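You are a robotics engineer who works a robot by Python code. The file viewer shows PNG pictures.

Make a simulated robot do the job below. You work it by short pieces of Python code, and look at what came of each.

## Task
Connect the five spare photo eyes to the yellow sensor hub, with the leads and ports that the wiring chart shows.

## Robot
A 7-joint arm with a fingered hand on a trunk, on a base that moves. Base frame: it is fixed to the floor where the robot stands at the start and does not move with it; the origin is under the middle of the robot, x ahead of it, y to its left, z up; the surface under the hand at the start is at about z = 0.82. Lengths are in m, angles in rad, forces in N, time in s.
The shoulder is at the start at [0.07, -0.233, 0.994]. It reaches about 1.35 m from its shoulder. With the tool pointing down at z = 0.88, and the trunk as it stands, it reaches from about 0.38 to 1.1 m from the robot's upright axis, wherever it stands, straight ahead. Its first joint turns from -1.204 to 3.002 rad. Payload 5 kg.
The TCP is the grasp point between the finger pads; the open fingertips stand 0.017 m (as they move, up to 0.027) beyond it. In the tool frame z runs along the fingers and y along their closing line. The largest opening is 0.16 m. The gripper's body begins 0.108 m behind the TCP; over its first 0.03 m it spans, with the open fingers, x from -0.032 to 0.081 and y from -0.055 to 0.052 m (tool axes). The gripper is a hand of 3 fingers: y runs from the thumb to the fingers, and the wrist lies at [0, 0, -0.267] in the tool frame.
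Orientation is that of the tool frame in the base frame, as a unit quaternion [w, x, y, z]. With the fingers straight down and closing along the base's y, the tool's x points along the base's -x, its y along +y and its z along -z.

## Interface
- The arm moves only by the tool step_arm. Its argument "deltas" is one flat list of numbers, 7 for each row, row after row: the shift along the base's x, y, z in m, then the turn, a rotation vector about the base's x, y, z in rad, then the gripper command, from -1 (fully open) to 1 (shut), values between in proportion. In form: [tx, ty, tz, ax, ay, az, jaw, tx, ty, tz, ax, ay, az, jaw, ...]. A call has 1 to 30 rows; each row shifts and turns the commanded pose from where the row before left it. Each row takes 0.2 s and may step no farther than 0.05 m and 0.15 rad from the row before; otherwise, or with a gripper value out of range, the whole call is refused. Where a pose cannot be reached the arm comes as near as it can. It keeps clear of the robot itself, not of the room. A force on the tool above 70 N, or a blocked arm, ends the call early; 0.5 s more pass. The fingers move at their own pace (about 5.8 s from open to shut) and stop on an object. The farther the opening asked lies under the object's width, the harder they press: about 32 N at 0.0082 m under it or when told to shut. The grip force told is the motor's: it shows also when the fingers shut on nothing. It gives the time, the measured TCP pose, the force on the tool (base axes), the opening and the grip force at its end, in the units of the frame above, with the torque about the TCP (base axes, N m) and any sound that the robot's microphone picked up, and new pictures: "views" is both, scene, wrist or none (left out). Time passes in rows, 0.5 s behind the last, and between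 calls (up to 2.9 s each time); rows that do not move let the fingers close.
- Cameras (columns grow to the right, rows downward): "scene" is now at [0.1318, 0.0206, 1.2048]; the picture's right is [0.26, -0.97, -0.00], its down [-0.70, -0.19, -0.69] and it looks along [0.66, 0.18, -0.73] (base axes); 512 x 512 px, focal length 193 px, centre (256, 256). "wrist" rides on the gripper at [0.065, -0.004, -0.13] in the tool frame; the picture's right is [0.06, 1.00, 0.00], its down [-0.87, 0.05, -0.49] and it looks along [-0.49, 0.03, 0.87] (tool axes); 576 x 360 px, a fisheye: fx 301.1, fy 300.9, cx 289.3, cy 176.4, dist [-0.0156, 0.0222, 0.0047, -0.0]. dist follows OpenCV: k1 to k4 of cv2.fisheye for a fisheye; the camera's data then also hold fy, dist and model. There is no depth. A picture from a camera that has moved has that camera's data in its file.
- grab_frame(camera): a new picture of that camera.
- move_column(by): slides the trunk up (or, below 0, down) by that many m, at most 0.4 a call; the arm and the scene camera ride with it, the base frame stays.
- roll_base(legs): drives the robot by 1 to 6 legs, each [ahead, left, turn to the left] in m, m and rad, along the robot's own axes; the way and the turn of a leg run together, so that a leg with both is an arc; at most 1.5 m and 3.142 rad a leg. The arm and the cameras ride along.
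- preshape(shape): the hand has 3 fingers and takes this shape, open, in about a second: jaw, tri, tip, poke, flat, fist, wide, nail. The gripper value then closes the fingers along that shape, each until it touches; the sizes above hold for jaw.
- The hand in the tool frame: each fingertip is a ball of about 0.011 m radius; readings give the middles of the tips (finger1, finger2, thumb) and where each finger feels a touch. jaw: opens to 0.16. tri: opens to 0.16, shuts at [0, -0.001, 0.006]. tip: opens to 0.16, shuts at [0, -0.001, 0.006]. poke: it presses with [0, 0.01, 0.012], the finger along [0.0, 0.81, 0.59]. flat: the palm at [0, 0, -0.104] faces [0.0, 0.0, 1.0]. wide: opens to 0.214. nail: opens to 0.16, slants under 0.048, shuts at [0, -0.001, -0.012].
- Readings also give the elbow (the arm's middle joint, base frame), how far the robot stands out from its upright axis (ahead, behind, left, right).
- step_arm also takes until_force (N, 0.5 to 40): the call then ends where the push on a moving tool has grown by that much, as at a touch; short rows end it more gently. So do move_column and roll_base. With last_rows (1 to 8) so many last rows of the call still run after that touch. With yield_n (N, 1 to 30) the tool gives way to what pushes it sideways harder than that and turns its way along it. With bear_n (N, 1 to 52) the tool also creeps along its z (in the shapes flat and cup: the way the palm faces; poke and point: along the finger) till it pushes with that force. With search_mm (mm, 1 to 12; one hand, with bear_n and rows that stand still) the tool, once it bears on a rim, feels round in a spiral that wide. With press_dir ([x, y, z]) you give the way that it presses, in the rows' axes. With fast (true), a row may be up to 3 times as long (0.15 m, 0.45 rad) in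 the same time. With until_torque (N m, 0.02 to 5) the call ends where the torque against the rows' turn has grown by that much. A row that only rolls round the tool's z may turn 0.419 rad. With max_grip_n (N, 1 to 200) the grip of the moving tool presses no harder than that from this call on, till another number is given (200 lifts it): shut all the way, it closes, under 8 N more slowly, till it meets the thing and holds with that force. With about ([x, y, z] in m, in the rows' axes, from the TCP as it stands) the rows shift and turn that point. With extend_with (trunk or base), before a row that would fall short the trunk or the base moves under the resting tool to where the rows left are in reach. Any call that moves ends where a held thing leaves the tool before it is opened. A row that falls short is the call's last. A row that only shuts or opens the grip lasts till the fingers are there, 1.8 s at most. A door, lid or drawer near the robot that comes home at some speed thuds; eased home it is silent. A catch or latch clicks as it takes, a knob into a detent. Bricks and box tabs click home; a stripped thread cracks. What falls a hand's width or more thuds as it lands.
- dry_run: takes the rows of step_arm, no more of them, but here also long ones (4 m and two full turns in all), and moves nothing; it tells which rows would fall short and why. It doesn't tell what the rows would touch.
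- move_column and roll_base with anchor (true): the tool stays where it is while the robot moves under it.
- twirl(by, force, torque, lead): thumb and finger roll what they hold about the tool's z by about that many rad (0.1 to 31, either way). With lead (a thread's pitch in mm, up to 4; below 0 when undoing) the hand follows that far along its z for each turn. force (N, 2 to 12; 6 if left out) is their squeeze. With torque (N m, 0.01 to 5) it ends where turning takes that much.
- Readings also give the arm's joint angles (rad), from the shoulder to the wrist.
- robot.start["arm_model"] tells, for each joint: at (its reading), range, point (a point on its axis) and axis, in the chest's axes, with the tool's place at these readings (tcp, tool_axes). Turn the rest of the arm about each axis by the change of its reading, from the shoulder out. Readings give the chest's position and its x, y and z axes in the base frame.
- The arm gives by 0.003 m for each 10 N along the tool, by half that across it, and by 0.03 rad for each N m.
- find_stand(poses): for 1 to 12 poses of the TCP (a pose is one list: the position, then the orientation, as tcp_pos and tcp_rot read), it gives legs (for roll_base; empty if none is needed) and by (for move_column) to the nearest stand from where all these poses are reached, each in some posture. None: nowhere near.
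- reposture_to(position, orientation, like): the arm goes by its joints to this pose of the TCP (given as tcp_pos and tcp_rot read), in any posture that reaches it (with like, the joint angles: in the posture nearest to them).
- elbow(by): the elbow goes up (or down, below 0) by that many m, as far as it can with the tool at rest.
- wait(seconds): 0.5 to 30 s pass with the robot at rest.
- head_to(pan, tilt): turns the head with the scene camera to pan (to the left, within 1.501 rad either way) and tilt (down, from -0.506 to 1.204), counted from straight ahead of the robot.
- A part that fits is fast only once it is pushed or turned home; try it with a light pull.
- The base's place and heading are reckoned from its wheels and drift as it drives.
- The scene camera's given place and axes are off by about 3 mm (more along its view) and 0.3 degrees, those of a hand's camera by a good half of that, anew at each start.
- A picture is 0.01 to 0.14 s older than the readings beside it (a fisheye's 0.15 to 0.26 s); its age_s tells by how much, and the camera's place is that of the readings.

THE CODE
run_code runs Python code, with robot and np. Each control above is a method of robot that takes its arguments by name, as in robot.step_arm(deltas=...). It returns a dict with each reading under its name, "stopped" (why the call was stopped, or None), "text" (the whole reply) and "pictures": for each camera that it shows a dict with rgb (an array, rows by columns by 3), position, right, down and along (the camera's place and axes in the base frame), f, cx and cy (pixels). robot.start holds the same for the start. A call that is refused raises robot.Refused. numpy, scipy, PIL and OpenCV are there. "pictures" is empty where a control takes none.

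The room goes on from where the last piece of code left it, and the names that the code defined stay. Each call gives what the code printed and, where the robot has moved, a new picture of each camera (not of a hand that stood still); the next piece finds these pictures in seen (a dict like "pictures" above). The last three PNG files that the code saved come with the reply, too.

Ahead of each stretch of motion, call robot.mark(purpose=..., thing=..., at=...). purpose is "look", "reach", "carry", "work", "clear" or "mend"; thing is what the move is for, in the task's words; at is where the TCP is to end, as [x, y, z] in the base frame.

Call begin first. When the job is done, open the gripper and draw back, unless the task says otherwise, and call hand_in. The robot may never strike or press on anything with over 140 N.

Request:
begin()

```text
The code runs in /workdir/runs/start0.
t: 0.0
tcp_pos: [0.6133, 0.3277, 1.1054]
tcp_rot: [0.0, -0.001, 1.0, 0.0]
wrist_force: [0.7, -0.3, 1.0]
moment: [-0.02, 0.01, 0.04]
width: 0.1601
finger_force: 0.1
shape: jaw
fingertips: [[0.0146, 0.0895, 0.0072], [-0.0141, 0.0901, 0.0069], [0.0004, -0.0929, 0.0047]]
joint angles: [2.499, -0.237, -1.831, 1.232, -1.461, 1.005, 1.401]
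elbow: [0.4011, -0.0658, 1.4188]
trunk travel left (down, up): [-0.384, 0.556]
robot x, y, heading: [0.0019, 0.0015, -0.001]
stands out: [0.671, 0.28, 0.428, 0.317]
chest position: [0.0038, 0.0007, 0.9928]
chest axes: [[1.0, 0.0, -0.0037], [0.0, 1.0, 0.0], [0.0037, 0.0, 1.0]]
head pan, tilt: [0.26, 0.812]
at 0 s; pictures: scene, wrist
```

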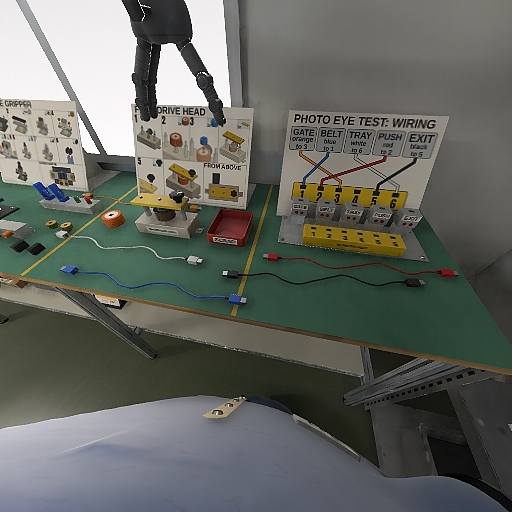

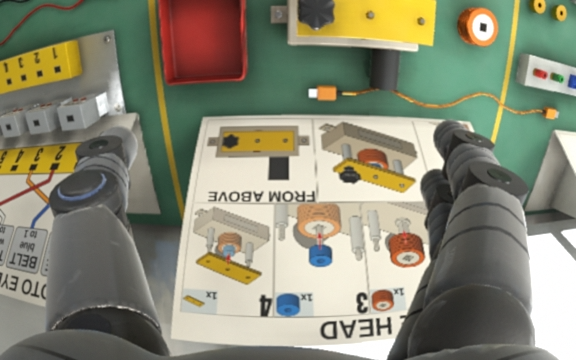

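```python
from PIL import Image
import cv2, json
s=robot.start
print(s.keys())
for k,p in s['pictures'].items():
    print(k,{a:b for a,b in p.items() if a!='rgb'})
print(s['arm_model'])
def zoom(p,box,scale,name):
    im=Image.fromarray(p['rgb'] if isinstance(p,dict) else p).crop(box)
    im=im.resize((int(im.width*scale),int(im.height*scale)),Image.LANCZOS)
    im.save(name)
zoom(s['pictures']['scene'],(260,100,470,300),5,'a.png')
zoom(s['pictures']['scene'],(40,170,280,330),5,'b.png')
zoom(s['pictures']['wrist'],(0,0,576,360),2.5,'c.png')
```

```text
dict_keys(['stopped', 'text', 't', 'tcp_pos', 'tcp_rot', 'wrist_force', 'moment', 'width', 'finger_force', 'shape', 'fingertips', 'joint angles', 'elbow', 'trunk travel left (down, up)', 'robot x, y, heading', 'stands out', 'chest position', 'chest axes', 'head pan, tilt', 'pictures', 'arm_model'])
scene {'position': array([0.1318, 0.0206, 1.2048]), 'right': array([ 0.2577, -0.9662, -0.001 ]), 'down': array([-0.7035, -0.1869, -0.6856]), 'along': array([ 0.6623,  0.1773, -0.728 ]), 'f': 193.4, 'cx': 256.0, 'cy': 256.0, 'age_s': 0.047}
wrist {'position': array([0.5487, 0.3211, 1.2366]), 'right': array([-0.0624,  0.998 ,  0.0013]), 'down': array([0.8691, 0.0537, 0.4918]), 'along': array([ 0.4907,  0.0318, -0.8707]), 'f': 301.1, 'cx': 289.3, 'cy': 176.4, 'fy': 300.9, 'dist': array([-0.0156,  0.0222,  0.0047, -0.    ]), 'model': 'fisheye', 'age_s': 0.167}
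{'at': [2.49984, -0.23684, -1.83155, 1.23255, -1.46032, 1.00583, 1.4008], 'range': [[-1.15192, 2.96706], [-0.40143, 2.56563], [-2.56563, 2.56563], [0.03491, 2.51327], [-1.46608, 1.46608], [-2.00713, 2.00713], [-3.00197, 3.00197]], 'point': [[0.0664, -0.1453, 0.0008], [0.0664, -0.2332, 0.0008], [0.1639, -0.1937, 0.1323], [0.3942, -0.066, 0.4266], [0.5243, 0.3394, 0.4342], [0.603, 0.326, 0.3843], [0.6034, 0.326, 0.3293]], 'axis': [[0.0, -1.0, 0.0], [0.8033, 0.0, -0.5956], [0.579, 0.2347, 0.7808], [-0.8121, 0.2506, 0.5269], [0.5223, -0.0903, 0.848], [0.169, 0.9856, 0.0009], [0.0064, -0.0002, -1.0]], 'slides': [False, False, False, False, False, False, False], 'tcp': [0.6047, 0.3259, 0.1175], 'tool_axes': [[-1.0, -0.0002, -0.0064], [-0.0002, 1.0, -0.0002], [0.0064, -0.0002, -1.0]]}
at 0 s; pictures: a.png, b.png, c.png
```

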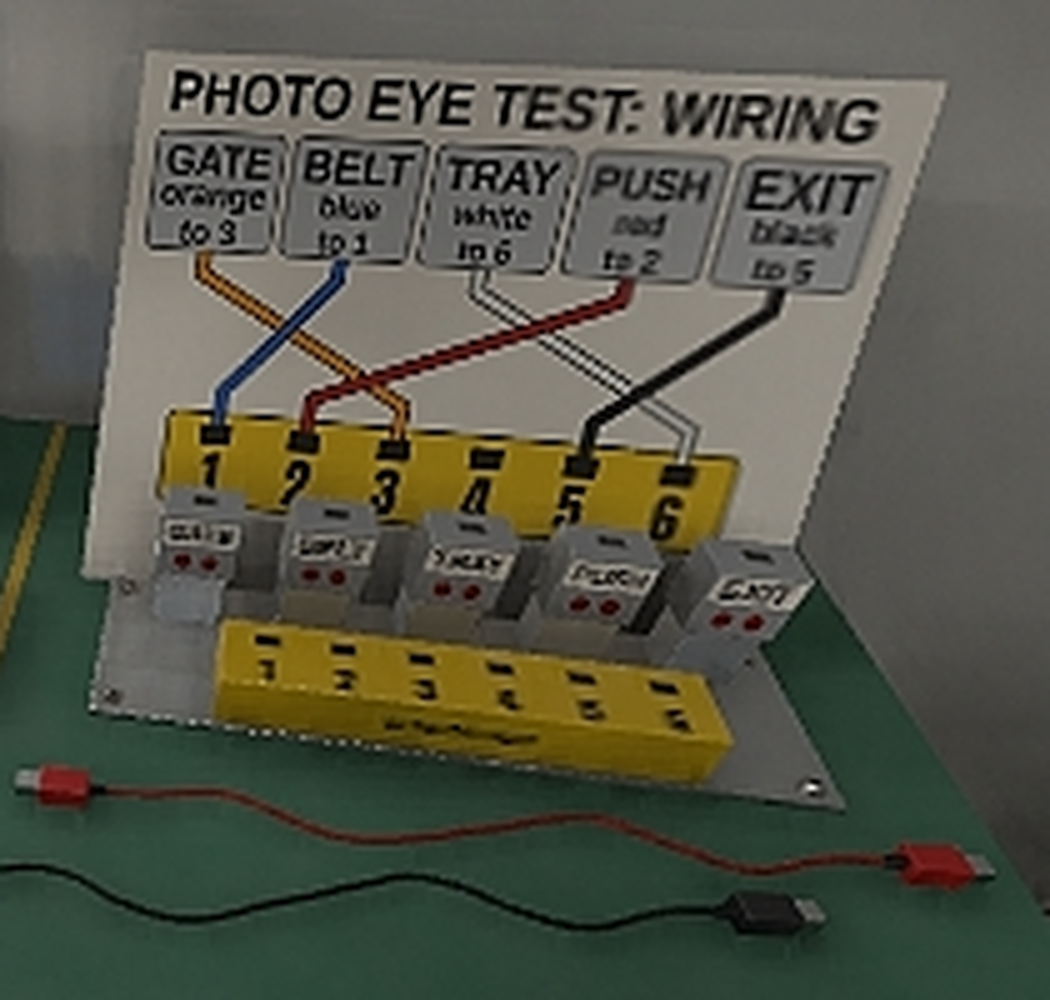

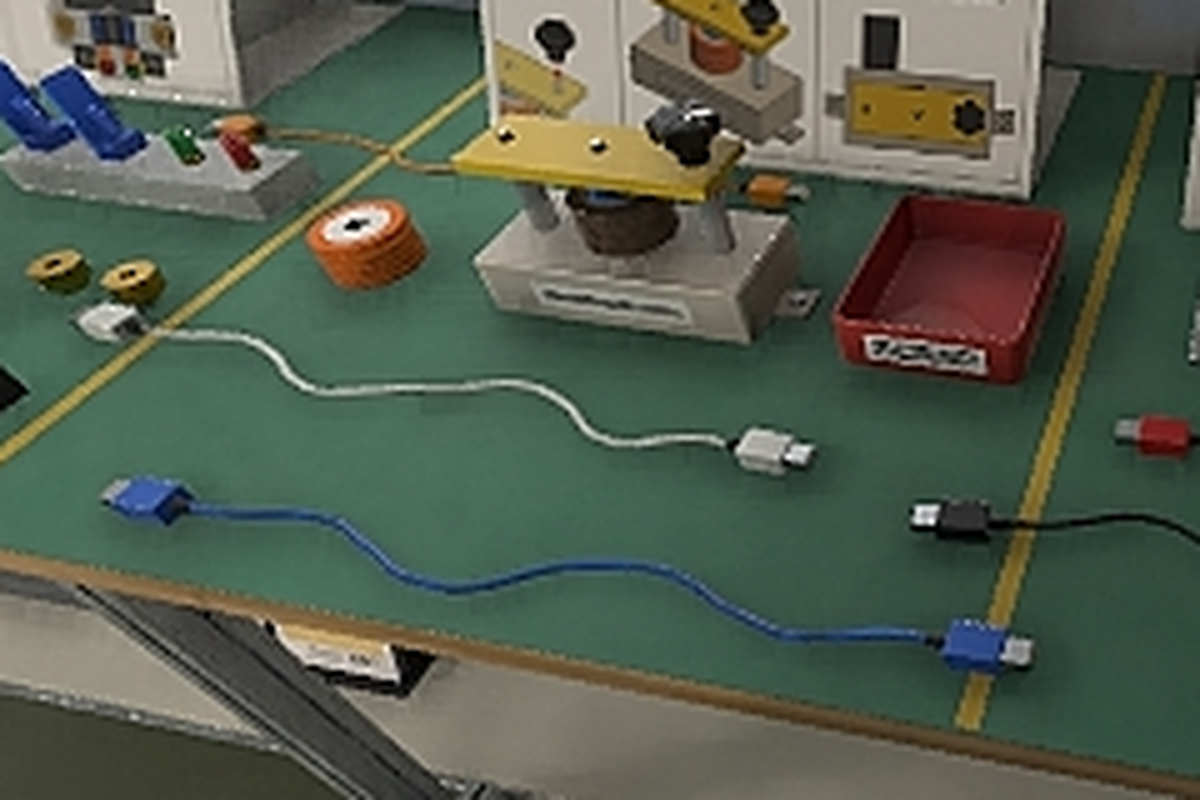

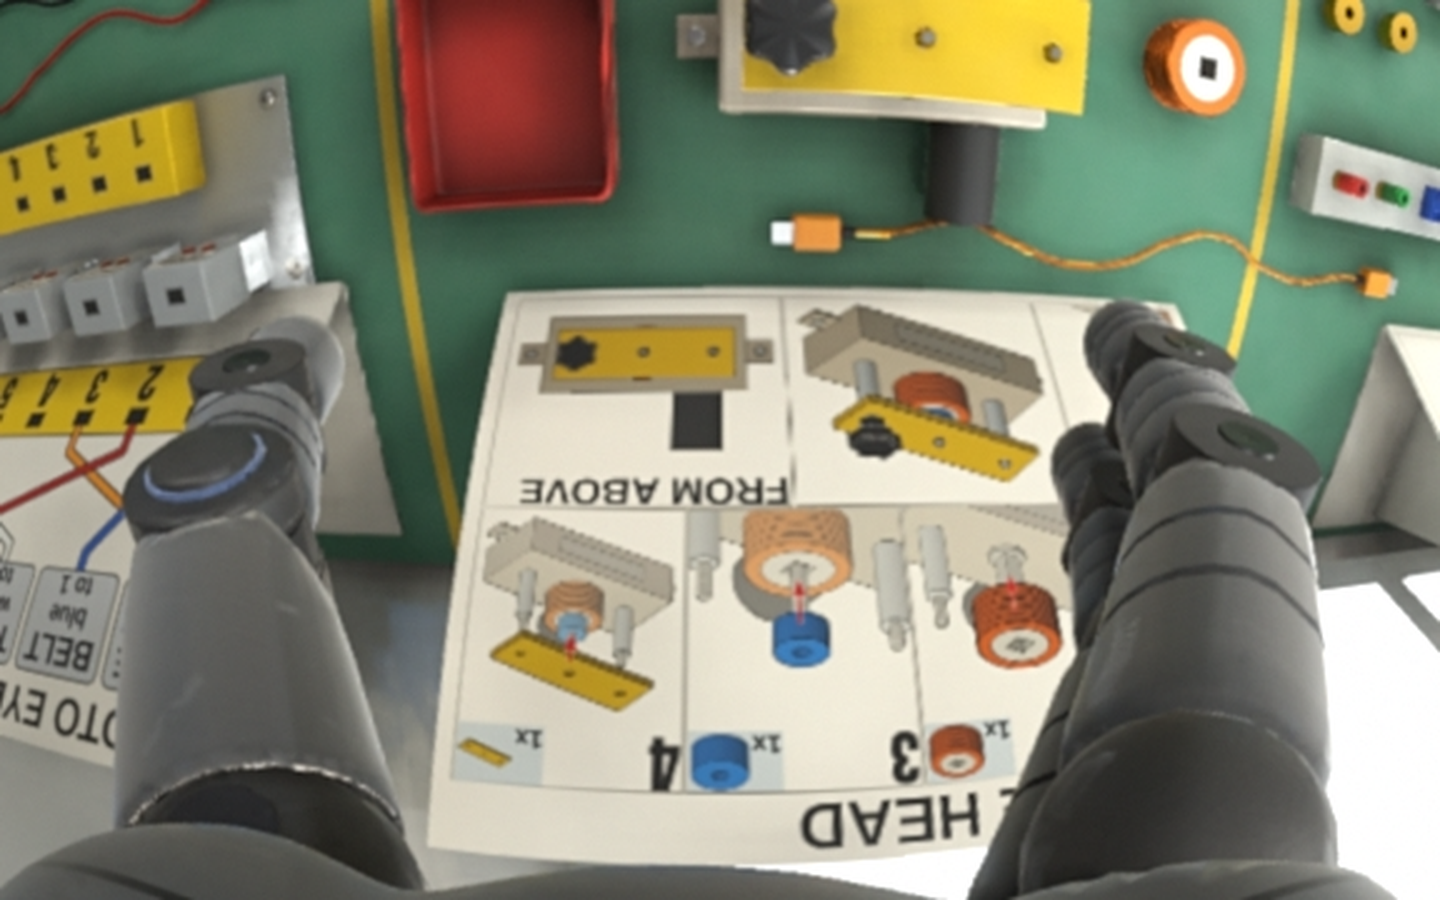

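```python
from scipy.spatial.transform import Rotation as Rot
np.set_printoptions(precision=4,suppress=True,linewidth=150)
def ray(p,u,v):
    if p.get('model')=='fisheye':
        K=np.array([[p['f'],0,p['cx']],[0,p['fy'],p['cy']],[0,0,1.]])
        xy=cv2.fisheye.undistortPoints(np.array([[[u,v]]],float),K,np.array(p['dist'],float))[0,0]
    else:
        xy=[(u-p['cx'])/p['f'],(v-p['cy'])/p['f']]
    d=xy[0]*np.array(p['right'])+xy[1]*np.array(p['down'])+np.array(p['along'])
    return np.array(p['position']),d/np.linalg.norm(d)
def onz(p,u,v,z):
    o,d=ray(p,u,v); return o+d*(z-o[2])/d[2]
def proj(p,X):
    X=np.atleast_2d(X)-np.array(p['position'])
    c=np.stack([X@p['right'],X@p['down'],X@p['along']],1)
    if p.get('model')=='fisheye':
        r=np.hypot(c[:,0],c[:,1]); th=np.arctan2(r,c[:,2]); k=p['dist']
        td=th*(1+k[0]*th**2+k[1]*th**4+k[2]*th**6+k[3]*th**8)
        return np.stack([p['cx']+p['f']*td*c[:,0]/r,p['cy']+p['fy']*td*c[:,1]/r],1)
    return np.stack([p['cx']+p['f']*c[:,0]/c[:,2],p['cy']+p['f']*c[:,1]/c[:,2]],1)
def tri(obs):
    A=np.zeros((3,3));b=np.zeros(3);rs=[]
    for p,u,v in obs:
        o,d=ray(p,u,v);M=np.eye(3)-np.outer(d,d);A+=M;b+=M@o;rs.append((M,o))
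    X=np.linalg.solve(A,b)
    return X,[round(float(np.linalg.norm(M@(X-o))),4) for M,o in rs]
S0=s['pictures']['scene'];W0=s['pictures']['wrist']
A=lambda x,y:(S0,260+x/5-.5,100+y/5-.5)
B=lambda x,y:(S0,40+x/5-.5,170+y/5-.5)
C=lambda x,y:(W0,x/2.5-.5,y/2.5-.5)
print('hub1',tri([A(267,640),C(144,173)]))
print('hub2',tri([A(343,650),C(100,184)]))
print('hub3',tri([A(421,659),C(59,194)]))
print('hub4',tri([A(500,669),C(23,204)]))
print('gate',tri([A(205,500),C(176,296)]))
print('belt',tri([A(336,513),C(91,307)]))
print('tray',tri([A(471,527),C(21,318)]))
print('or1',tri([B(768,189),C(817,233)]))
print('or2',tri([B(240,126),C(1375,283)]))
print('plate corner',tri([A(90,711),C(284,76)]))
for n,o in dict(redL=A(65,785),redLt=A(15,779),redR=A(935,862),redRt=A(992,868),blkR=A(765,912),blkRt=A(825,912),blkL=B(965,518),blkLt=B(912,517),whR=B(762,450),whRt=B(815,456),whL=B(112,320),whLt=B(75,318),blR=B(975,645),blRt=B(1033,652),blL=B(150,498),blLt=B(105,490)).items():
    print(n,onz(*o,0.826))
for n,o in dict(edge1=B(0,550),edge2=B(1200,775),edge3=(S0,511,370),edgeR=(S0,470,283),chartL=A(85,578),dhchartR=B(1030,197)).items():
    print(n,onz(*o,0.82))
```

```text
hub1 (array([ 0.5955, -0.024 ,  0.8606]), [0.0014, 0.0014])
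hub2 (array([ 0.5987, -0.0661,  0.8597]), [0.0014, 0.0014])
hub3 (array([ 0.6012, -0.1081,  0.86  ]), [0.0014, 0.0014])
hub4 (array([ 0.6044, -0.1502,  0.8593]), [0.0015, 0.0015])
gate (array([0.6606, 0.0253, 0.9048]), [0.0012, 0.0012])
belt (array([ 0.6655, -0.0494,  0.9048]), [0.0011, 0.0011])
tray (array([ 0.671 , -0.124 ,  0.9045]), [0.0014, 0.0014])
or1 (array([0.6404, 0.3802, 0.8323]), [0.0024, 0.0024])
or2 (array([0.613 , 0.8034, 0.8331]), [0.0018, 0.0018])
plate corner (array([0.5499, 0.0661, 0.8255]), [0.002, 0.002])
redL [0.486  0.0696 0.826 ]
redLt [0.4834 0.0966 0.826 ]
redR [ 0.5458 -0.3603  0.826 ]
redRt [ 0.5487 -0.3861  0.826 ]
blkR [ 0.4903 -0.27    0.826 ]
blkRt [ 0.4976 -0.2977  0.826 ]
blkL [0.405  0.1542 0.826 ]
blkLt [0.3989 0.1799 0.826 ]
whR [0.4206 0.2735 0.826 ]
whRt [0.4239 0.2445 0.826 ]
whL [0.416  0.7046 0.826 ]
whLt [0.4117 0.7281 0.826 ]
blR [0.3384 0.1256 0.826 ]
blRt [0.3416 0.0996 0.826 ]
blL [0.3111 0.5575 0.826 ]
blLt [0.3094 0.5845 0.826 ]
edge1 [0.2687 0.6077 0.82  ]
edge2 [0.3079 0.0181 0.82  ]
edge3 [ 0.3312 -0.3891  0.82  ]
edgeR [ 0.528  -0.4076  0.82  ]
chartL [0.6851 0.0961 0.82  ]
dhchartR [0.694  0.2094 0.82  ]
at 0 s; pictures: none, as the robot has not moved
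```

```python
zoom(S0,(100,0,250,140),7,'a.png')
zoom(W0,(295,70,365,115),16,'b.png')
zoom(W0,(0,20,150,150),8,'c.png')
print([m for m in dir(robot) if not m.startswith('_')])
```

```text
['Refused', 'start']
at 0 s; pictures: a.png, b.png, c.png
```

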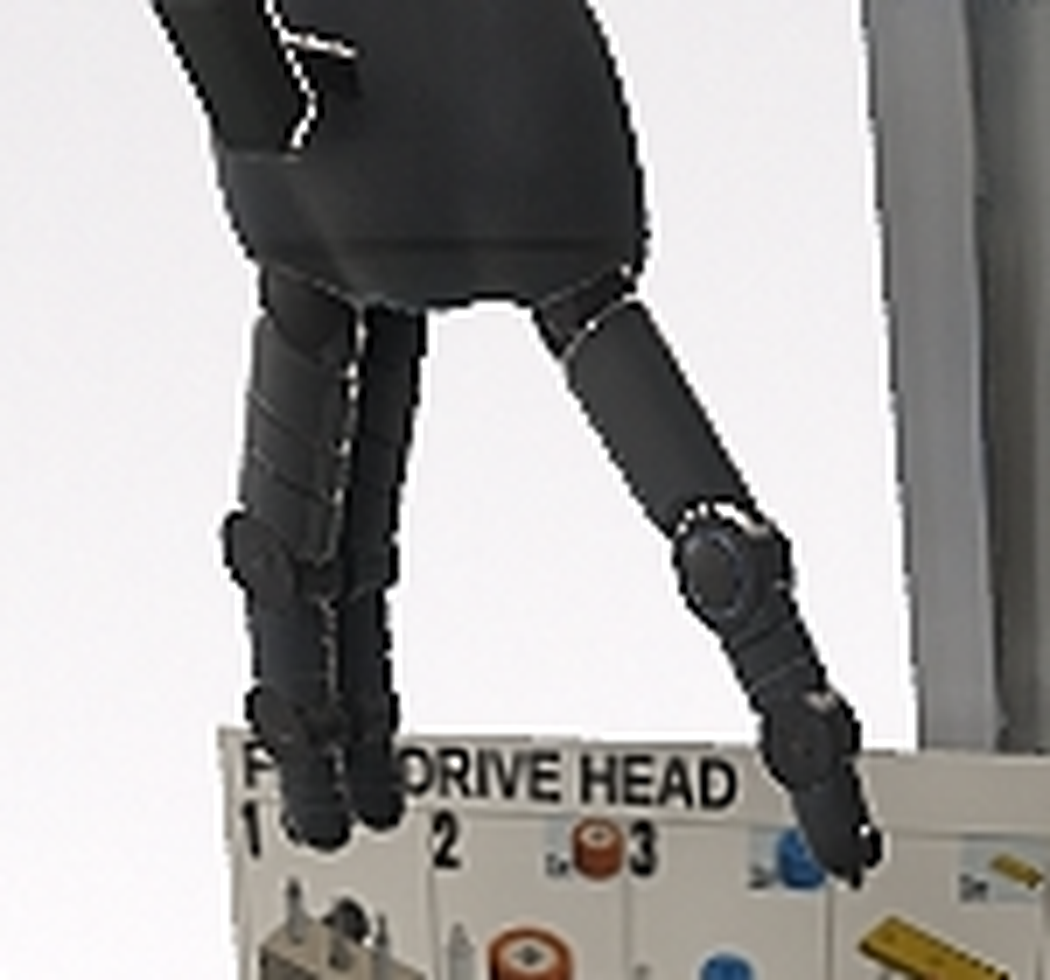

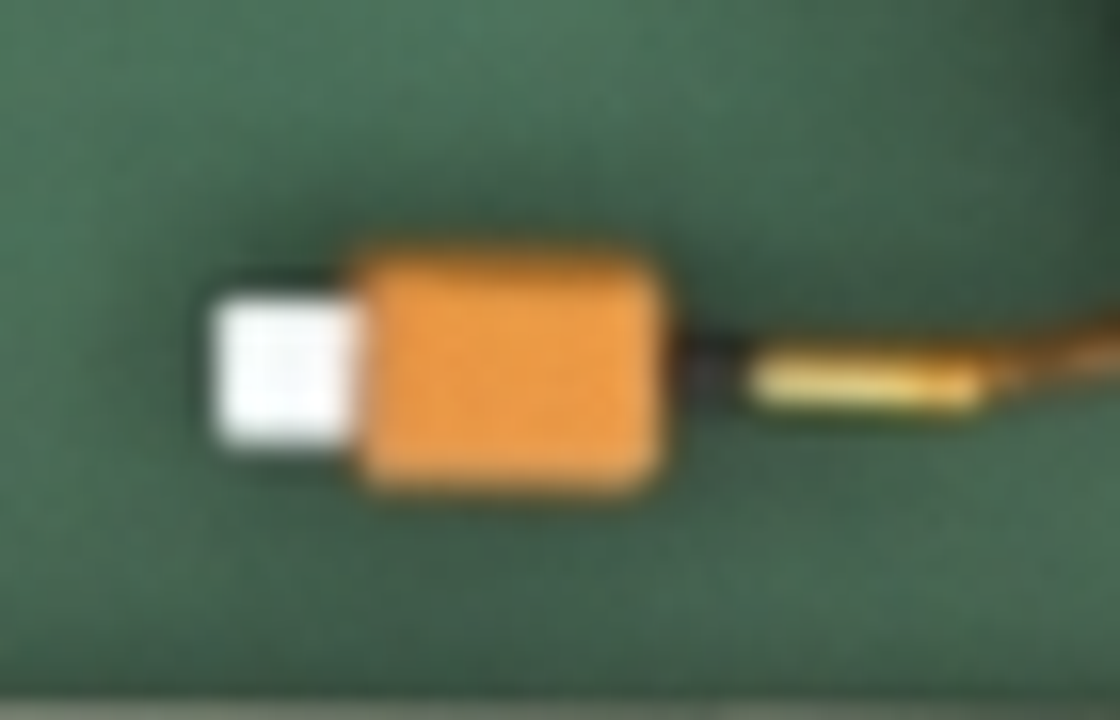

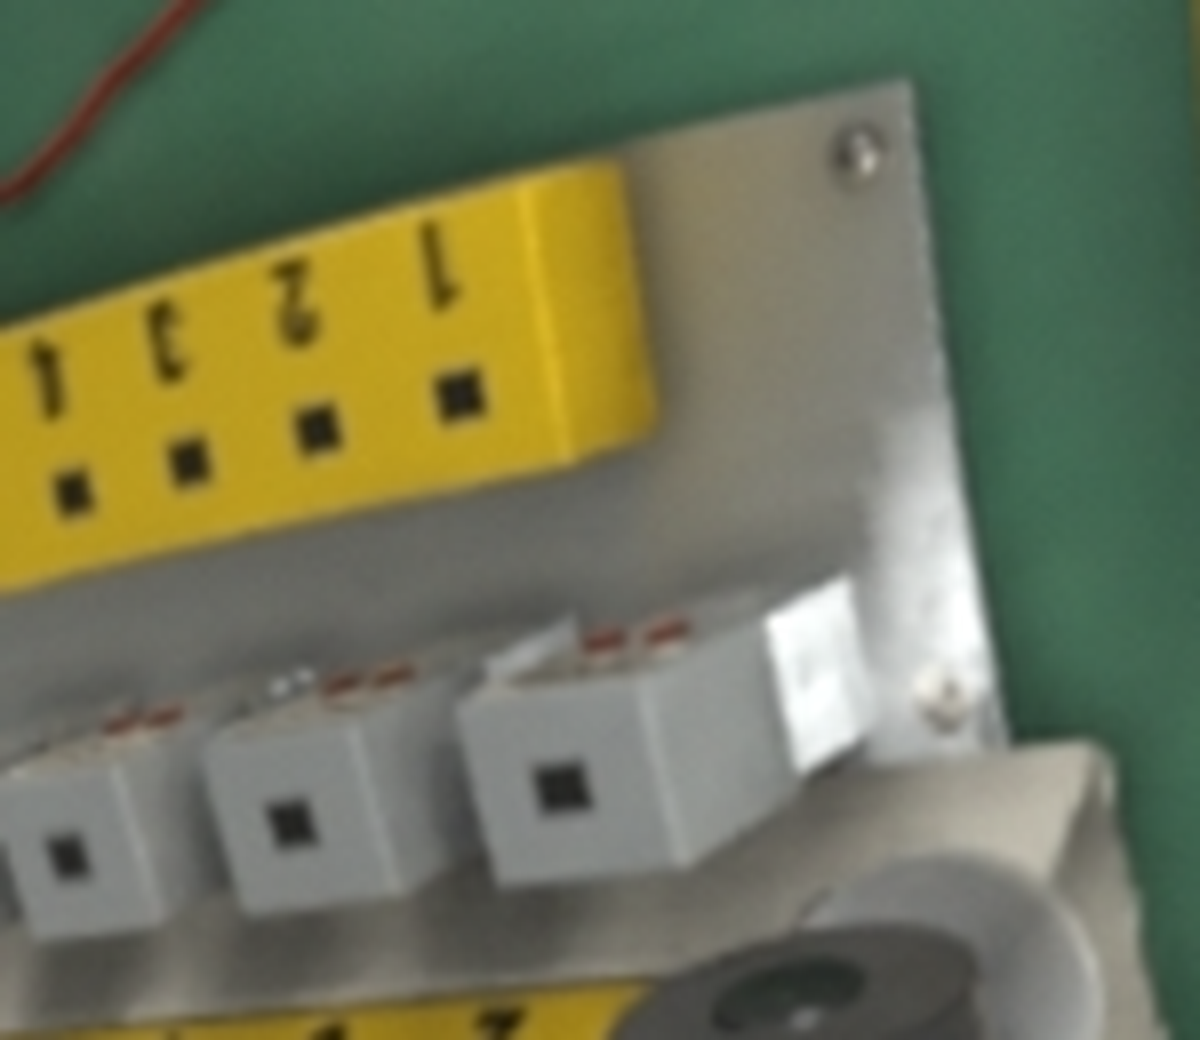

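```python
D=lambda x,y:(W0,x/8-.5,20+y/8-.5)
print('port',[onz(*D(*q),0.9048) for q in [(530,768),(582,760),(594,808),(540,816)]])
print('sensor',[onz(*D(*q),0.9048) for q in [(460,703),(638,675),(682,865),(497,886)]])
print('hub',[onz(*D(*q),0.86) for q in [(522,180),(570,464)]])
print('chart',onz(*D(1105,742),0.82), tri([(W0,1105/8-.5,20+742/8-.5),A(85,578)]))
print('chart port2',tri([C(135,415),A(303,441)]),tri([C(82,417),A(393,449)]), tri([C(84,565),A(340,262)]))
E=lambda x,y:(W0,295+x/16-.5,70+y/16-.5)
print('plug',[onz(*E(*q),0.834) for q in [(362,280),(665,285),(662,495),(362,490)]])
print('tongue',[onz(*E(*q),0.83) for q in [(213,298),(362,298),(358,448),(215,448)]])
robot.mark(purpose='reach',thing='plug of the red lead',at=[0.546,-0.36,0.835])
r=robot.preshape(shape='tip');print(r['text'])
```

```text
port [array([0.6576, 0.0166, 0.9048]), array([0.6566, 0.0296, 0.9048]), array([0.6654, 0.0302, 0.9048]), array([0.6666, 0.0166, 0.9048])]
sensor [array([0.645 , 0.0022, 0.9048]), array([0.6419, 0.0462, 0.9048]), array([0.6762, 0.0483, 0.9048]), array([0.6798, 0.0018, 0.9048])]
hub [array([ 0.5576, -0.0038,  0.86  ]), array([ 0.6123, -0.0001,  0.86  ])]
chart [0.6831 0.0925 0.82  ] (array([0.6816, 0.095 , 0.8231]), [0.0008, 0.0008])
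chart port2 (array([ 0.7334, -0.0266,  0.9125]), [0.0014, 0.0014]) (array([ 0.7376, -0.0805,  0.912 ]), [0.0011, 0.0011]) (array([ 0.7849, -0.0248,  0.9979]), [0.0004, 0.0004])
plug [array([0.6344, 0.3647, 0.834 ]), array([0.6325, 0.3906, 0.834 ]), array([0.6513, 0.3925, 0.834 ]), array([0.653 , 0.3664, 0.834 ])]
tongue [array([0.6378, 0.3526, 0.83  ]), array([0.6368, 0.3653, 0.83  ]), array([0.6503, 0.3662, 0.83  ]), array([0.6512, 0.3538, 0.83  ])]
t: 0.9
tcp_pos: [0.6135, 0.3275, 1.1053]
tcp_rot: [0.0, -0.001, 1.0, 0.0]
wrist_force: [0.6, 0.0, -0.8]
moment: [0.05, -0.02, 0.01]
width: 0.1601
finger_force: 0.0
shape: tip
fingertips: [[0.0146, 0.0895, 0.0072], [-0.0141, 0.0901, 0.0069], [0.0004, -0.0929, 0.0047]]
joint angles: [2.499, -0.237, -1.833, 1.232, -1.461, 1.007, 1.4]
elbow: [0.4008, -0.0663, 1.419]
trunk travel left (down, up): [-0.384, 0.556]
robot x, y, heading: [0.0019, 0.0015, -0.001]
stands out: [0.671, 0.28, 0.428, 0.317]
chest position: [0.0039, 0.0007, 0.9928]
chest axes: [[1.0, 0.0, -0.0037], [0.0, 1.0, 0.0], [0.0037, 0.0, 1.0]]
head pan, tilt: [0.26, 0.812]
at 1 s; pictures: scene, wrist
```

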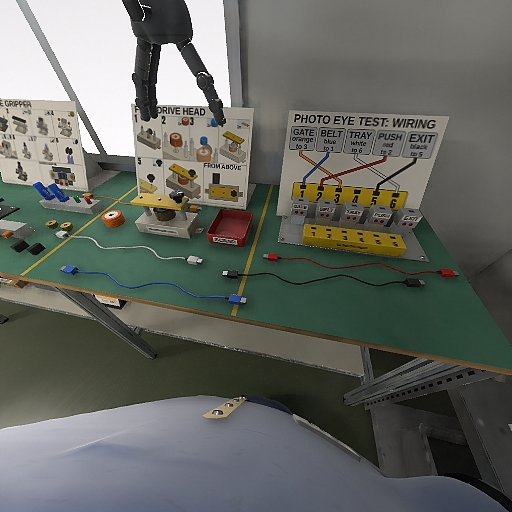

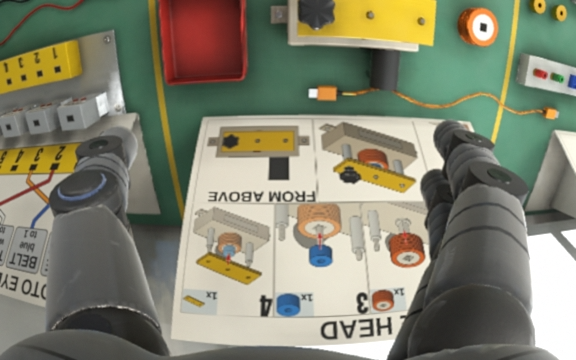

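```python
from scipy.optimize import least_squares
from scipy.spatial.transform import Slerp
AM=s['arm_model'];q0=np.array(AM['at']);RG=np.array(AM['range']);PT=np.array(AM['point']);AX=np.array(AM['axis']);AX/=np.linalg.norm(AX,axis=1)[:,None]
last=r
def fk(q,chest=None,full=False):
    R=np.eye(3);t=np.zeros(3);pts=[]
    for i in range(7):
        pts.append(R@PT[i]+t)
        Ri=Rot.from_rotvec(AX[i]*(q[i]-q0[i])).as_matrix()
        t=t+R@(PT[i]-Ri@PT[i]);R=R@Ri
    cp=np.array(last['chest position']) if chest is None else np.array(chest);CA=np.array(last['chest axes']).T
    p=cp+CA@(R@np.array(AM['tcp'])+t);RR=CA@R@np.array(AM['tool_axes']).T
    return (p,RR,[cp+CA@x for x in pts]) if full else (p,RR)
def ik(p,R,qs,chest=None,w=0.01):
    f=lambda q:np.r_[(lambda a:np.r_[(a[0]-p)*3,Rot.from_matrix(a[1]@R.T).as_rotvec()])(fk(q,chest)),w*(q-qs)]
    o=least_squares(f,np.clip(qs,RG[:,0]+.021,RG[:,1]-.021),bounds=(RG[:,0]+.02,RG[:,1]-.02))
    return o.x,np.linalg.norm(o.fun[:6])
def q2R(q): return Rot.from_quat([q[1],q[2],q[3],q[0]]).as_matrix()
def R2q(R):
    q=Rot.from_matrix(R).as_quat();return [float(q[3]),float(q[0]),float(q[1]),float(q[2])]
un=lambda v:np.array(v,float)/np.linalg.norm(v)
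PHI=np.radians(21)
def toolR(a,n,th,phi=PHI):
    a=un(a);n=un(n-a*(a@n));th=np.radians(th)
    z=np.sin(th)*a-np.cos(th)*n;v=np.cos(th)*a+np.sin(th)*n;u=np.cross(a,n)
    return np.stack([np.cos(phi)*v-np.sin(phi)*u,np.sin(phi)*v+np.cos(phi)*u,z],1)
Z=np.array([0,0,1.])
ROW=un([-0.0695,1,0]);FWD=np.cross(ROW,Z)
PC=np.array([-0.0072,0,0.006])
print(fk(last['joint angles']))
def rows_between(p0,R0,p1,R1,g,n=None,ds=0.04,da=0.13):
    rv=Rot.from_matrix(R1@R0.T).as_rotvec();d=np.array(p1)-p0
    if n is None:n=max(1,int(np.ceil(max(np.linalg.norm(d)/ds,np.linalg.norm(rv)/da))))
    return [list(d/n)+list(rv/n)+[g] for _ in range(n)]
flat=lambda rows:[float(x) for r_ in rows for x in r_]
def dry(poses):
    p,R=np.array(last['tcp_pos']),q2R(last['tcp_rot']);rows=[]
    for p1,R1 in poses:
        rows+=rows_between(p,R,p1,R1,0,n=1);p,R=np.array(p1),R1
    return robot.dry_run(deltas=flat(rows))['text']
Rin=toolR(-Z,-FWD,65)
for nm,c,a in [('redL',[.486,.07,.831],ROW),('blkL',[.405,.154,.831],un([-.2,1,0])),('blkR',[.49,-.27,.831],un([.25,-1,0])),('blL',[.311,.557,.831],ROW),('blR',[.338,.126,.831],-ROW),('whL',[.416,.70,.831],ROW),('whR',[.42,.273,.831],-ROW),('orL',[.613,.803,.831],ROW),('orR',[.64,.38,.831],-ROW)]:
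    R=toolR(a,Z,65);p=np.array(c)-R@PC
    q,e=ik(p,R,q0);print(nm,q,round(e,4),fk(q,full=True)[2][3])
    print('   ',dry([(p+[0,0,.1],R),(p,R),(p+[0,0,.1],R),([.6,-.066,.95],Rin),([.6,-.066,.88],Rin)]))
```

```text
(array([0.6095, 0.3261, 1.1075]), array([[-1.    ,  0.0009,  0.0011],
       [ 0.0009,  1.    , -0.0009],
       [-0.0011, -0.0009, -1.    ]]))
redL [ 1.7782  0.9633 -1.8353  2.4555 -0.291   0.1494  2.708 ] 0.0003 [ 0.4153 -0.6727  1.0559]
    every row is in reach
fingertips at the last pose, as now bent (base frame): [[0.554, 0.008, 0.856], [0.579, 0.021, 0.868], [0.636, -0.151, 0.891]]
blkL [ 1.6997  0.7536 -1.7365  2.4933 -0.3154  0.0432  2.7553] 0.0192 [ 0.5024 -0.5896  1.0431]
    every row is in reach
fingertips at the last pose, as now bent (base frame): [[0.554, 0.008, 0.856], [0.579, 0.021, 0.868], [0.636, -0.151, 0.891]]
blkR [ 2.4381 -0.1813 -2.3805  2.4933 -1.4461  0.4198 -0.1628] 0.003 [ 0.4454 -0.1056  1.3933]
    would fall short: row 1, 2, 3, 4 (row 1: the arm would meet the robot's body; short by 0.548 m and 2.042 rad; another posture of the arm reaches the last pose; with extend_with the robot looks for a place from which the rows are in reach)
fingertips at the last pose, as now bent (base frame): [[0.554, 0.008, 0.856], [0.579, 0.021, 0.868], [0.636, -0.151, 0.891]]
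blL [ 1.3698 -0.1795 -1.4204  2.0845 -0.7323 -0.5928  2.982 ] 0.0005 [ 0.6063 -0.0955  0.89  ]
    would fall short: row 1, 3 (row 1: the arm would meet the robot's body; short by 0.024 m and 0.087 rad; another posture of the arm reaches the last pose; with extend_with the robot looks for a place from which the rows are in reach)
fingertips at the last pose, as now bent (base frame): [[0.554, 0.008, 0.856], [0.579, 0.021, 0.868], [0.636, -0.151, 0.891]]
blR [ 2.5003 -0.3814 -1.8085  2.1205 -1.4461  1.0439  0.0233] 0.3414 [0.381  0.0106 1.3947]
    would fall short: row 1, 2, 3, 4 (row 1: the arm would meet the robot's body; short by 0.371 m and 2.182 rad; another posture of the arm reaches the last pose; with extend_with the robot looks for a place from which the rows are in reach)
fingertips at the last pose, as now bent (base frame): [[0.554, 0.008, 0.856], [0.579, 0.021, 0.868], [0.636, -0.151, 0.891]]
whL [ 1.4218 -0.3129 -1.4494  1.6555 -0.5981 -0.3528  2.7977] 0.0003 [ 0.5879 -0.024   0.9203]
    every row is in reach
fingertips at the last pose, as now bent (base frame): [[0.554, 0.008, 0.856], [0.579, 0.021, 0.868], [0.636, -0.151, 0.891]]
whR [ 2.4648 -0.3814 -1.8512  1.883  -1.4461  0.9475 -0.1236] 0.5855 [0.3964 0.0102 1.3826]
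    would fall short: row 1, 2, 3, 4 (row 1: the arm would meet the robot's body; short by 0.256 m and 2.182 rad; another posture of the arm reaches the last pose; with extend_with the robot looks for a place from which the rows are in reach)
fingertips at the last pose, as now bent (base frame): [[0.554, 0.008, 0.856], [0.579, 0.021, 0.868], [0.636, -0.151, 0.891]]
orL [ 1.5566 -0.3814 -1.5853  1.1758 -0.3845  0.0613  2.7347] 0.1066 [0.5774 0.0115 0.9856]
    would fall short: row 1, 2, 3 (row 1: the arm would meet the robot's body; short by 0.086 m and 0.262 rad; another posture of the arm reaches the last pose; with extend_with the robot looks for a place from which the rows are in reach)
fingertips at the last pose, as now bent (base frame): [[0.554, 0.008, 0.856], [0.579, 0.021, 0.868], [0.636, -0.151, 0.891]]
orR [ 2.3331 -0.3814 -2.0131  1.5451 -1.4461  0.6695 -0.452 ] 0.8056 [0.4492 0.0082 1.3329]
    would fall short: row 1, 2, 3, 4 (row 1: the arm would meet the robot's body; short by 0.176 m and 2.199 rad; another posture of the arm reaches the last pose; with extend_with the robot looks for a place from which the rows are in reach)
fingertips at the last pose, as now bent (base frame): [[0.554, 0.008, 0.856], [0.579, 0.021, 0.868], [0.636, -0.151, 0.891]]
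at 1 s; pictures: scene, wrist
```

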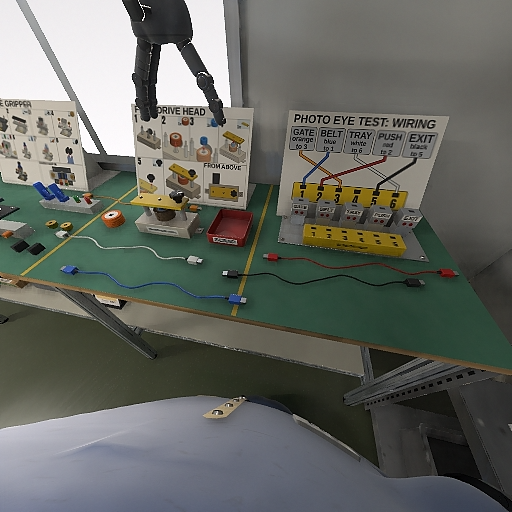

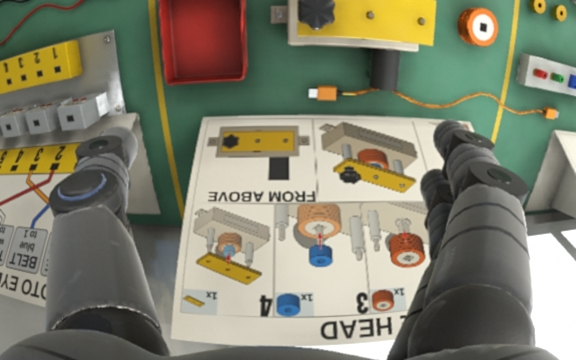

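```python
import time
rng=np.random.default_rng(0)
def iks(p,R,chest,N=10):
    out=[]
    seeds=[q0]+[np.array([rng.uniform(.8,2.6),rng.uniform(-.3,1.5),rng.uniform(-2.4,-.5),rng.uniform(1,2.4),rng.uniform(-1.2,.8),rng.uniform(-1.5,1.5),rng.uniform(-2.5,2.5)]) for _ in range(N)]
    for sd in seeds:
        q,e=ik(p,R,sd,chest,w=0.003)
        if e<0.003: out.append((q,fk(q,chest,True)[2][3],min((q-RG[:,0]).min(),(RG[:,1]-q).min())))
    return out
t0=time.time()
P=[('redL',[.486,.07,.831],ROW),('redR',[.546,-.36,.831],un([.11,-1,0])),('blkR',[.49,-.27,.831],un([.25,-1,0])),('blL',[.311,.557,.831],ROW),('blR',[.338,.126,.831],-ROW),('whL',[.416,.70,.831],ROW),('whR',[.42,.273,.831],-ROW),('orL',[.613,.803,.831],ROW),('orR',[.64,.38,.831],-ROW)]
for ch in ([0,0,1.25],[0,0,1.45],[0,0.3,1.35]):
    print(ch)
    for nm,c,a in P+[('hub1',[.6,-.024,.88],None),('exit',[.68,-.274,.925],None)]:
        R=toolR(a,Z,65) if a is not None else Rin;p=np.array(c)-R@PC
        o=iks(p,R,ch,5)
        if o:
            b=max(o,key=lambda x:x[2]);print('  ',nm,len(o),b[0].round(2),b[1].round(2),round(b[2],2))
        else: print('  ',nm,'none')
    print(time.time()-t0)
```

```text
[0, 0, 1.25]
   redL 4 [ 0.91  0.92 -1.4   2.26 -0.51  0.05  2.15] [ 0.36 -0.66  1.03] 0.26
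   redR none
   blkR none
   blL 3 [ 1.05 -0.07 -1.77  1.94 -0.26 -0.58  2.39] [ 0.55 -0.15  0.97] 0.33
   blR none
   whL 5 [ 1.06 -0.27 -1.67  1.51 -0.34 -0.34  2.38] [ 0.53 -0.05  0.99] 0.13
   whR none
   orL none
   orR none
   hub1 6 [ 1.91  0.33 -2.05  2.36 -1.23 -0.43  1.55] [ 0.58 -0.38  1.42] 0.15
   exit 4 [ 1.94  0.98 -2.01  2.3  -1.18 -0.35  0.82] [ 0.39 -0.68  1.36] 0.21
1.8630070686340332
[0, 0, 1.45]
   redL 4 [ 0.29  0.69 -0.86  1.94 -0.85  0.05  1.67] [ 0.22 -0.57  1.03] 0.58
   redR none
   blkR none
   blL 4 [ 0.42  0.01 -1.44  1.65 -0.39 -0.44  1.69] [ 0.3  -0.2   0.94] 0.41
   blR none
   whL 5 [ 0.79 -0.27 -1.73  1.23 -0.22 -0.17  2.05] [ 0.44 -0.05  1.07] 0.13
   whR none
   orL none
   orR none
   hub1 5 [ 0.5   0.49 -1.28  2.16  1.1  -1.8  -1.77] [ 0.32 -0.47  1.01] 0.21
   exit 5 [ 1.29  1.01 -1.69  2.15 -1.07 -0.68  0.54] [ 0.38 -0.69  1.36] 0.37
3.8533082008361816
[0, 0.3, 1.35]
   redL 5 [ 0.58  1.31 -1.19  2.01 -0.59  0.58  1.73] [ 0.18 -0.47  1.21] 0.5
   redR 1 [ 0.26 -0.38  0.65  2.    1.   -0.31  0.56] [0.23 0.25 0.85] 0.02
   blkR 1 [-0.04 -0.38  0.37  2.19  1.09 -0.39  0.6 ] [0.08 0.26 0.82] 0.02
   blL 4 [ 0.56  0.56 -1.48  2.25 -0.41 -0.42  1.9 ] [ 0.33 -0.2   0.93] 0.27
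   blR none
   whL 4 [ 0.62  0.27 -1.35  1.95 -0.57 -0.38  1.97] [ 0.39 -0.05  0.91] 0.57
   whR none
   orL 3 [ 1.02  0.08 -1.58  1.48 -0.39 -0.01  2.17] [0.54 0.06 1.05] 0.48
   orR none
   hub1 6 [ 1.3   1.19 -1.63  2.35 -1.16 -0.66  0.58] [ 0.3  -0.44  1.28] 0.16
   exit 5 [ 1.65  1.48 -1.87  2.01 -0.96 -0.26  0.01] [ 0.15 -0.49  1.35] 0.51
5.508843660354614
at 1 s; pictures: none, as the robot has not moved
```

```python
def feas(c,psi,th,ch,N=4):
    a=np.array([np.cos(np.radians(psi)),np.sin(np.radians(psi)),0]);R=toolR(a,Z,th);p=np.array(c)-R@PC
    o=[x for x in iks(p,R,ch,N) if x[1][2]>0.98]
    return o
for ch in ([0,0,1.0],[0,0,1.2],[0,0.25,1.0],[0,0.25,1.2],[-0.15,0.25,1.1]):
    print(ch)
    for c in ([.54,-.36,.831],[.48,-.2,.831],[.45,0,.831],[.42,.2,.831]):
        print('  ',c,[psi for psi in range(-90,181,15) if feas(c,psi,62,ch,3)])
```

```text
[0, 0, 1.0]
   [0.54, -0.36, 0.831] [45, 60, 75, 90, 105, 120]
   [0.48, -0.2, 0.831] [-90, -75, 90, 105, 120, 135, 150, 165]
   [0.45, 0, 0.831] [105, 120, 135, 150, 165, 180]
   [0.42, 0.2, 0.831] [105, 120, 135, 150, 165, 180]
[0, 0, 1.2]
   [0.54, -0.36, 0.831] [30, 45, 60, 75, 90, 105, 120, 135, 150]
   [0.48, -0.2, 0.831] [-90, -75, 75, 90, 105, 120, 135, 150, 165, 180]
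   [0.45, 0, 0.831] [90, 105, 120, 135, 150, 165, 180]
   [0.42, 0.2, 0.831] [75, 90, 105, 120, 135, 150, 165, 180]
[0, 0.25, 1.0]
   [0.54, -0.36, 0.831] [0, 30, 60, 90, 105, 135, 180]
   [0.48, -0.2, 0.831] [60, 75, 90, 105, 120, 165]
   [0.45, 0, 0.831] [-90, 90, 105, 120, 135, 150, 165]
   [0.42, 0.2, 0.831] [105, 120, 135, 150, 165, 180]
[0, 0.25, 1.2]
   [0.54, -0.36, 0.831] [-60, -45, -30, -15, 0, 15, 30, 45, 60, 75, 90, 105]
   [0.48, -0.2, 0.831] [30, 45, 60, 75, 90, 105, 120, 135]
   [0.45, 0, 0.831] [-90, -75, 60, 75, 90, 105, 120, 135, 150, 165, 180]
   [0.42, 0.2, 0.831] [90, 105, 120, 135, 150, 165, 180]
[-0.15, 0.25, 1.1]
   [0.54, -0.36, 0.831] [-60, -45, -30, -15, 0, 15, 30, 45, 60, 75, 90, 105, 165]
   [0.48, -0.2, 0.831] [15, 30, 45, 60, 75, 90, 105]
   [0.45, 0, 0.831] [-75, -60, 45, 60, 75, 90, 105, 120, 135, 150]
   [0.42, 0.2, 0.831] [75, 90, 105, 120, 135, 150, 165, 180]
at 1 s; pictures: none, as the robot has not moved
```

```python
def ikbest(p,R,ch,zmin=1.1,qs=None):
    mid=RG.mean(1);half=(RG[:,1]-RG[:,0])/2
    def f(q):
        a=fk(q,ch,True);m=np.minimum(q-RG[:,0],RG[:,1]-q)
        return np.r_[(a[0]-p)*30,10*Rot.from_matrix(a[1]@R.T).as_rotvec(),0.3*np.exp(-m*4),5*min(0,a[2][3][2]-zmin)]
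    qs=np.array([1.4,.7,-1.7,2.1,-.6,-.2,1.5]) if qs is None else qs
    o=least_squares(f,qs,bounds=(RG[:,0],RG[:,1]));q=o.x
    return q,np.linalg.norm(o.fun[:6])/10,np.minimum(q-RG[:,0],RG[:,1]-q).min(),fk(q,ch,True)[2][3]
PP=[('redL',[.486,.07,.831],ROW),('blkL',[.405,.154,.831],un([-.2,1,0])),('blL',[.311,.557,.831],ROW),('whL',[.416,.70,.831],ROW),('orL',[.613,.803,.831],ROW),('hub1',[.6,-.024,.88],None),('hub1u',[.58,-.024,.98],None),('hub6',[.61,-.234,.88],None),('gate',[.66,.025,.925],None),('exit',[.68,-.274,.925],None)]
for x in (0,-.1,-.2):
  for y in (0.15,0.25,0.35):
    for z in (1.1,1.2,1.3):
        ms=[]
        for nm,c,a in PP:
            R=toolR(a,Z,65) if a is not None else Rin
            q,e,m,el=ikbest(np.array(c)-R@PC,R,[x,y,z]);ms.append(m if e<0.005 else -e)
        print(x,y,z,round(min(ms),2),np.round(ms,2))
```

```text
0 0.15 1.1 0.01 [0.12 0.01 0.17 0.15 0.2  0.02 0.02 0.1  0.18 0.21]
0 0.15 1.2 -0.03 [ 0.21  0.1   0.26  0.33  0.21  0.03 -0.03  0.11  0.17  0.28]
0 0.15 1.3 -0.01 [ 0.33  0.23  0.38  0.35  0.2   0.1  -0.01  0.17  0.21  0.32]
0 0.25 1.1 0.02 [0.19 0.04 0.03 0.2  0.23 0.02 0.02 0.1  0.16 0.14]
0 0.25 1.2 -0.03 [ 0.27  0.13  0.12  0.4   0.39  0.03 -0.03  0.22  0.15  0.25]
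0 0.25 1.3 -0.01 [ 0.39  0.26  0.24  0.52  0.38  0.1  -0.01  0.27  0.18  0.4 ]
0 0.35 1.1 -0.13 [ 0.29  0.11 -0.13  0.23  0.27  0.07  0.07  0.33  0.18  0.07]
0 0.35 1.2 0.0 [0.37 0.2  0.   0.31 0.44 0.09 0.03 0.34 0.17 0.22]
0 0.35 1.3 0.05 [0.48 0.32 0.14 0.42 0.56 0.15 0.05 0.38 0.21 0.41]
-0.1 0.15 1.1 0.18 [0.32 0.2  0.22 0.2  0.18 0.24 0.23 0.29 0.4  0.29]
-0.1 0.15 1.2 0.17 [0.4  0.29 0.38 0.37 0.17 0.25 0.2  0.33 0.39 0.36]
-0.1 0.15 1.3 0.15 [0.52 0.41 0.49 0.39 0.15 0.31 0.21 0.37 0.42 0.45]
-0.1 0.25 1.1 0.17 [0.38 0.23 0.17 0.24 0.26 0.24 0.23 0.24 0.36 0.26]
-0.1 0.25 1.2 0.2 [0.46 0.31 0.25 0.42 0.36 0.25 0.2  0.34 0.38 0.34]
-0.1 0.25 1.3 0.21 [0.57 0.43 0.36 0.56 0.35 0.31 0.21 0.46 0.41 0.45]
-0.1 0.35 1.1 0.06 [0.48 0.29 0.06 0.3  0.31 0.28 0.22 0.19 0.32 0.23]
-0.1 0.35 1.2 0.15 [0.55 0.37 0.15 0.46 0.48 0.3  0.25 0.33 0.36 0.33]
-0.1 0.35 1.3 0.25 [0.66 0.49 0.27 0.57 0.53 0.35 0.25 0.5  0.43 0.46]
-0.2 0.15 1.1 0.11 [0.54 0.41 0.26 0.23 0.11 0.4  0.37 0.35 0.41 0.35]
-0.2 0.15 1.2 0.08 [0.62 0.49 0.44 0.39 0.08 0.42 0.39 0.41 0.43 0.41]
-0.2 0.15 1.3 -0.01 [ 0.72  0.6   0.63  0.39 -0.01  0.45  0.41  0.49  0.45  0.49]
-0.2 0.25 1.1 0.28 [0.59 0.44 0.32 0.28 0.28 0.37 0.33 0.33 0.39 0.33]
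-0.2 0.25 1.2 0.3 [0.67 0.52 0.41 0.45 0.3  0.41 0.36 0.41 0.42 0.41]
-0.2 0.25 1.3 0.26 [0.77 0.62 0.51 0.57 0.26 0.47 0.4  0.51 0.46 0.5 ]
-0.2 0.35 1.1 0.23 [0.69 0.5  0.23 0.33 0.33 0.35 0.28 0.31 0.36 0.32]
-0.2 0.35 1.2 0.31 [0.76 0.57 0.31 0.5  0.48 0.41 0.33 0.41 0.41 0.4 ]
-0.2 0.35 1.3 0.4 [0.85 0.68 0.43 0.68 0.45 0.49 0.4  0.53 0.47 0.5 ]
at 1 s; pictures: none, as the robot has not moved
```

```python
robot.mark(purpose='look',thing='floor beside the robot',at=[0.613,0.328,1.105])
r=robot.head_to(pan=1.4,tilt=0.85);last=r
S1=r['pictures']['scene'];zoom(S1,(0,0,512,512),2,'a.png')
for uv in [(0,256),(0,150),(0,400),(100,300)]: print(uv,onz(S1,*uv,0))
```

```text
(0, 256) [-1.853  1.486  0.   ]
(0, 150) [-3.4263  4.0676  0.    ]
(0, 400) [-1.1863  0.3921  0.    ]
(100, 300) [-0.8874  0.9047  0.    ]
at 3 s; pictures: scene, wrist, a.png
```

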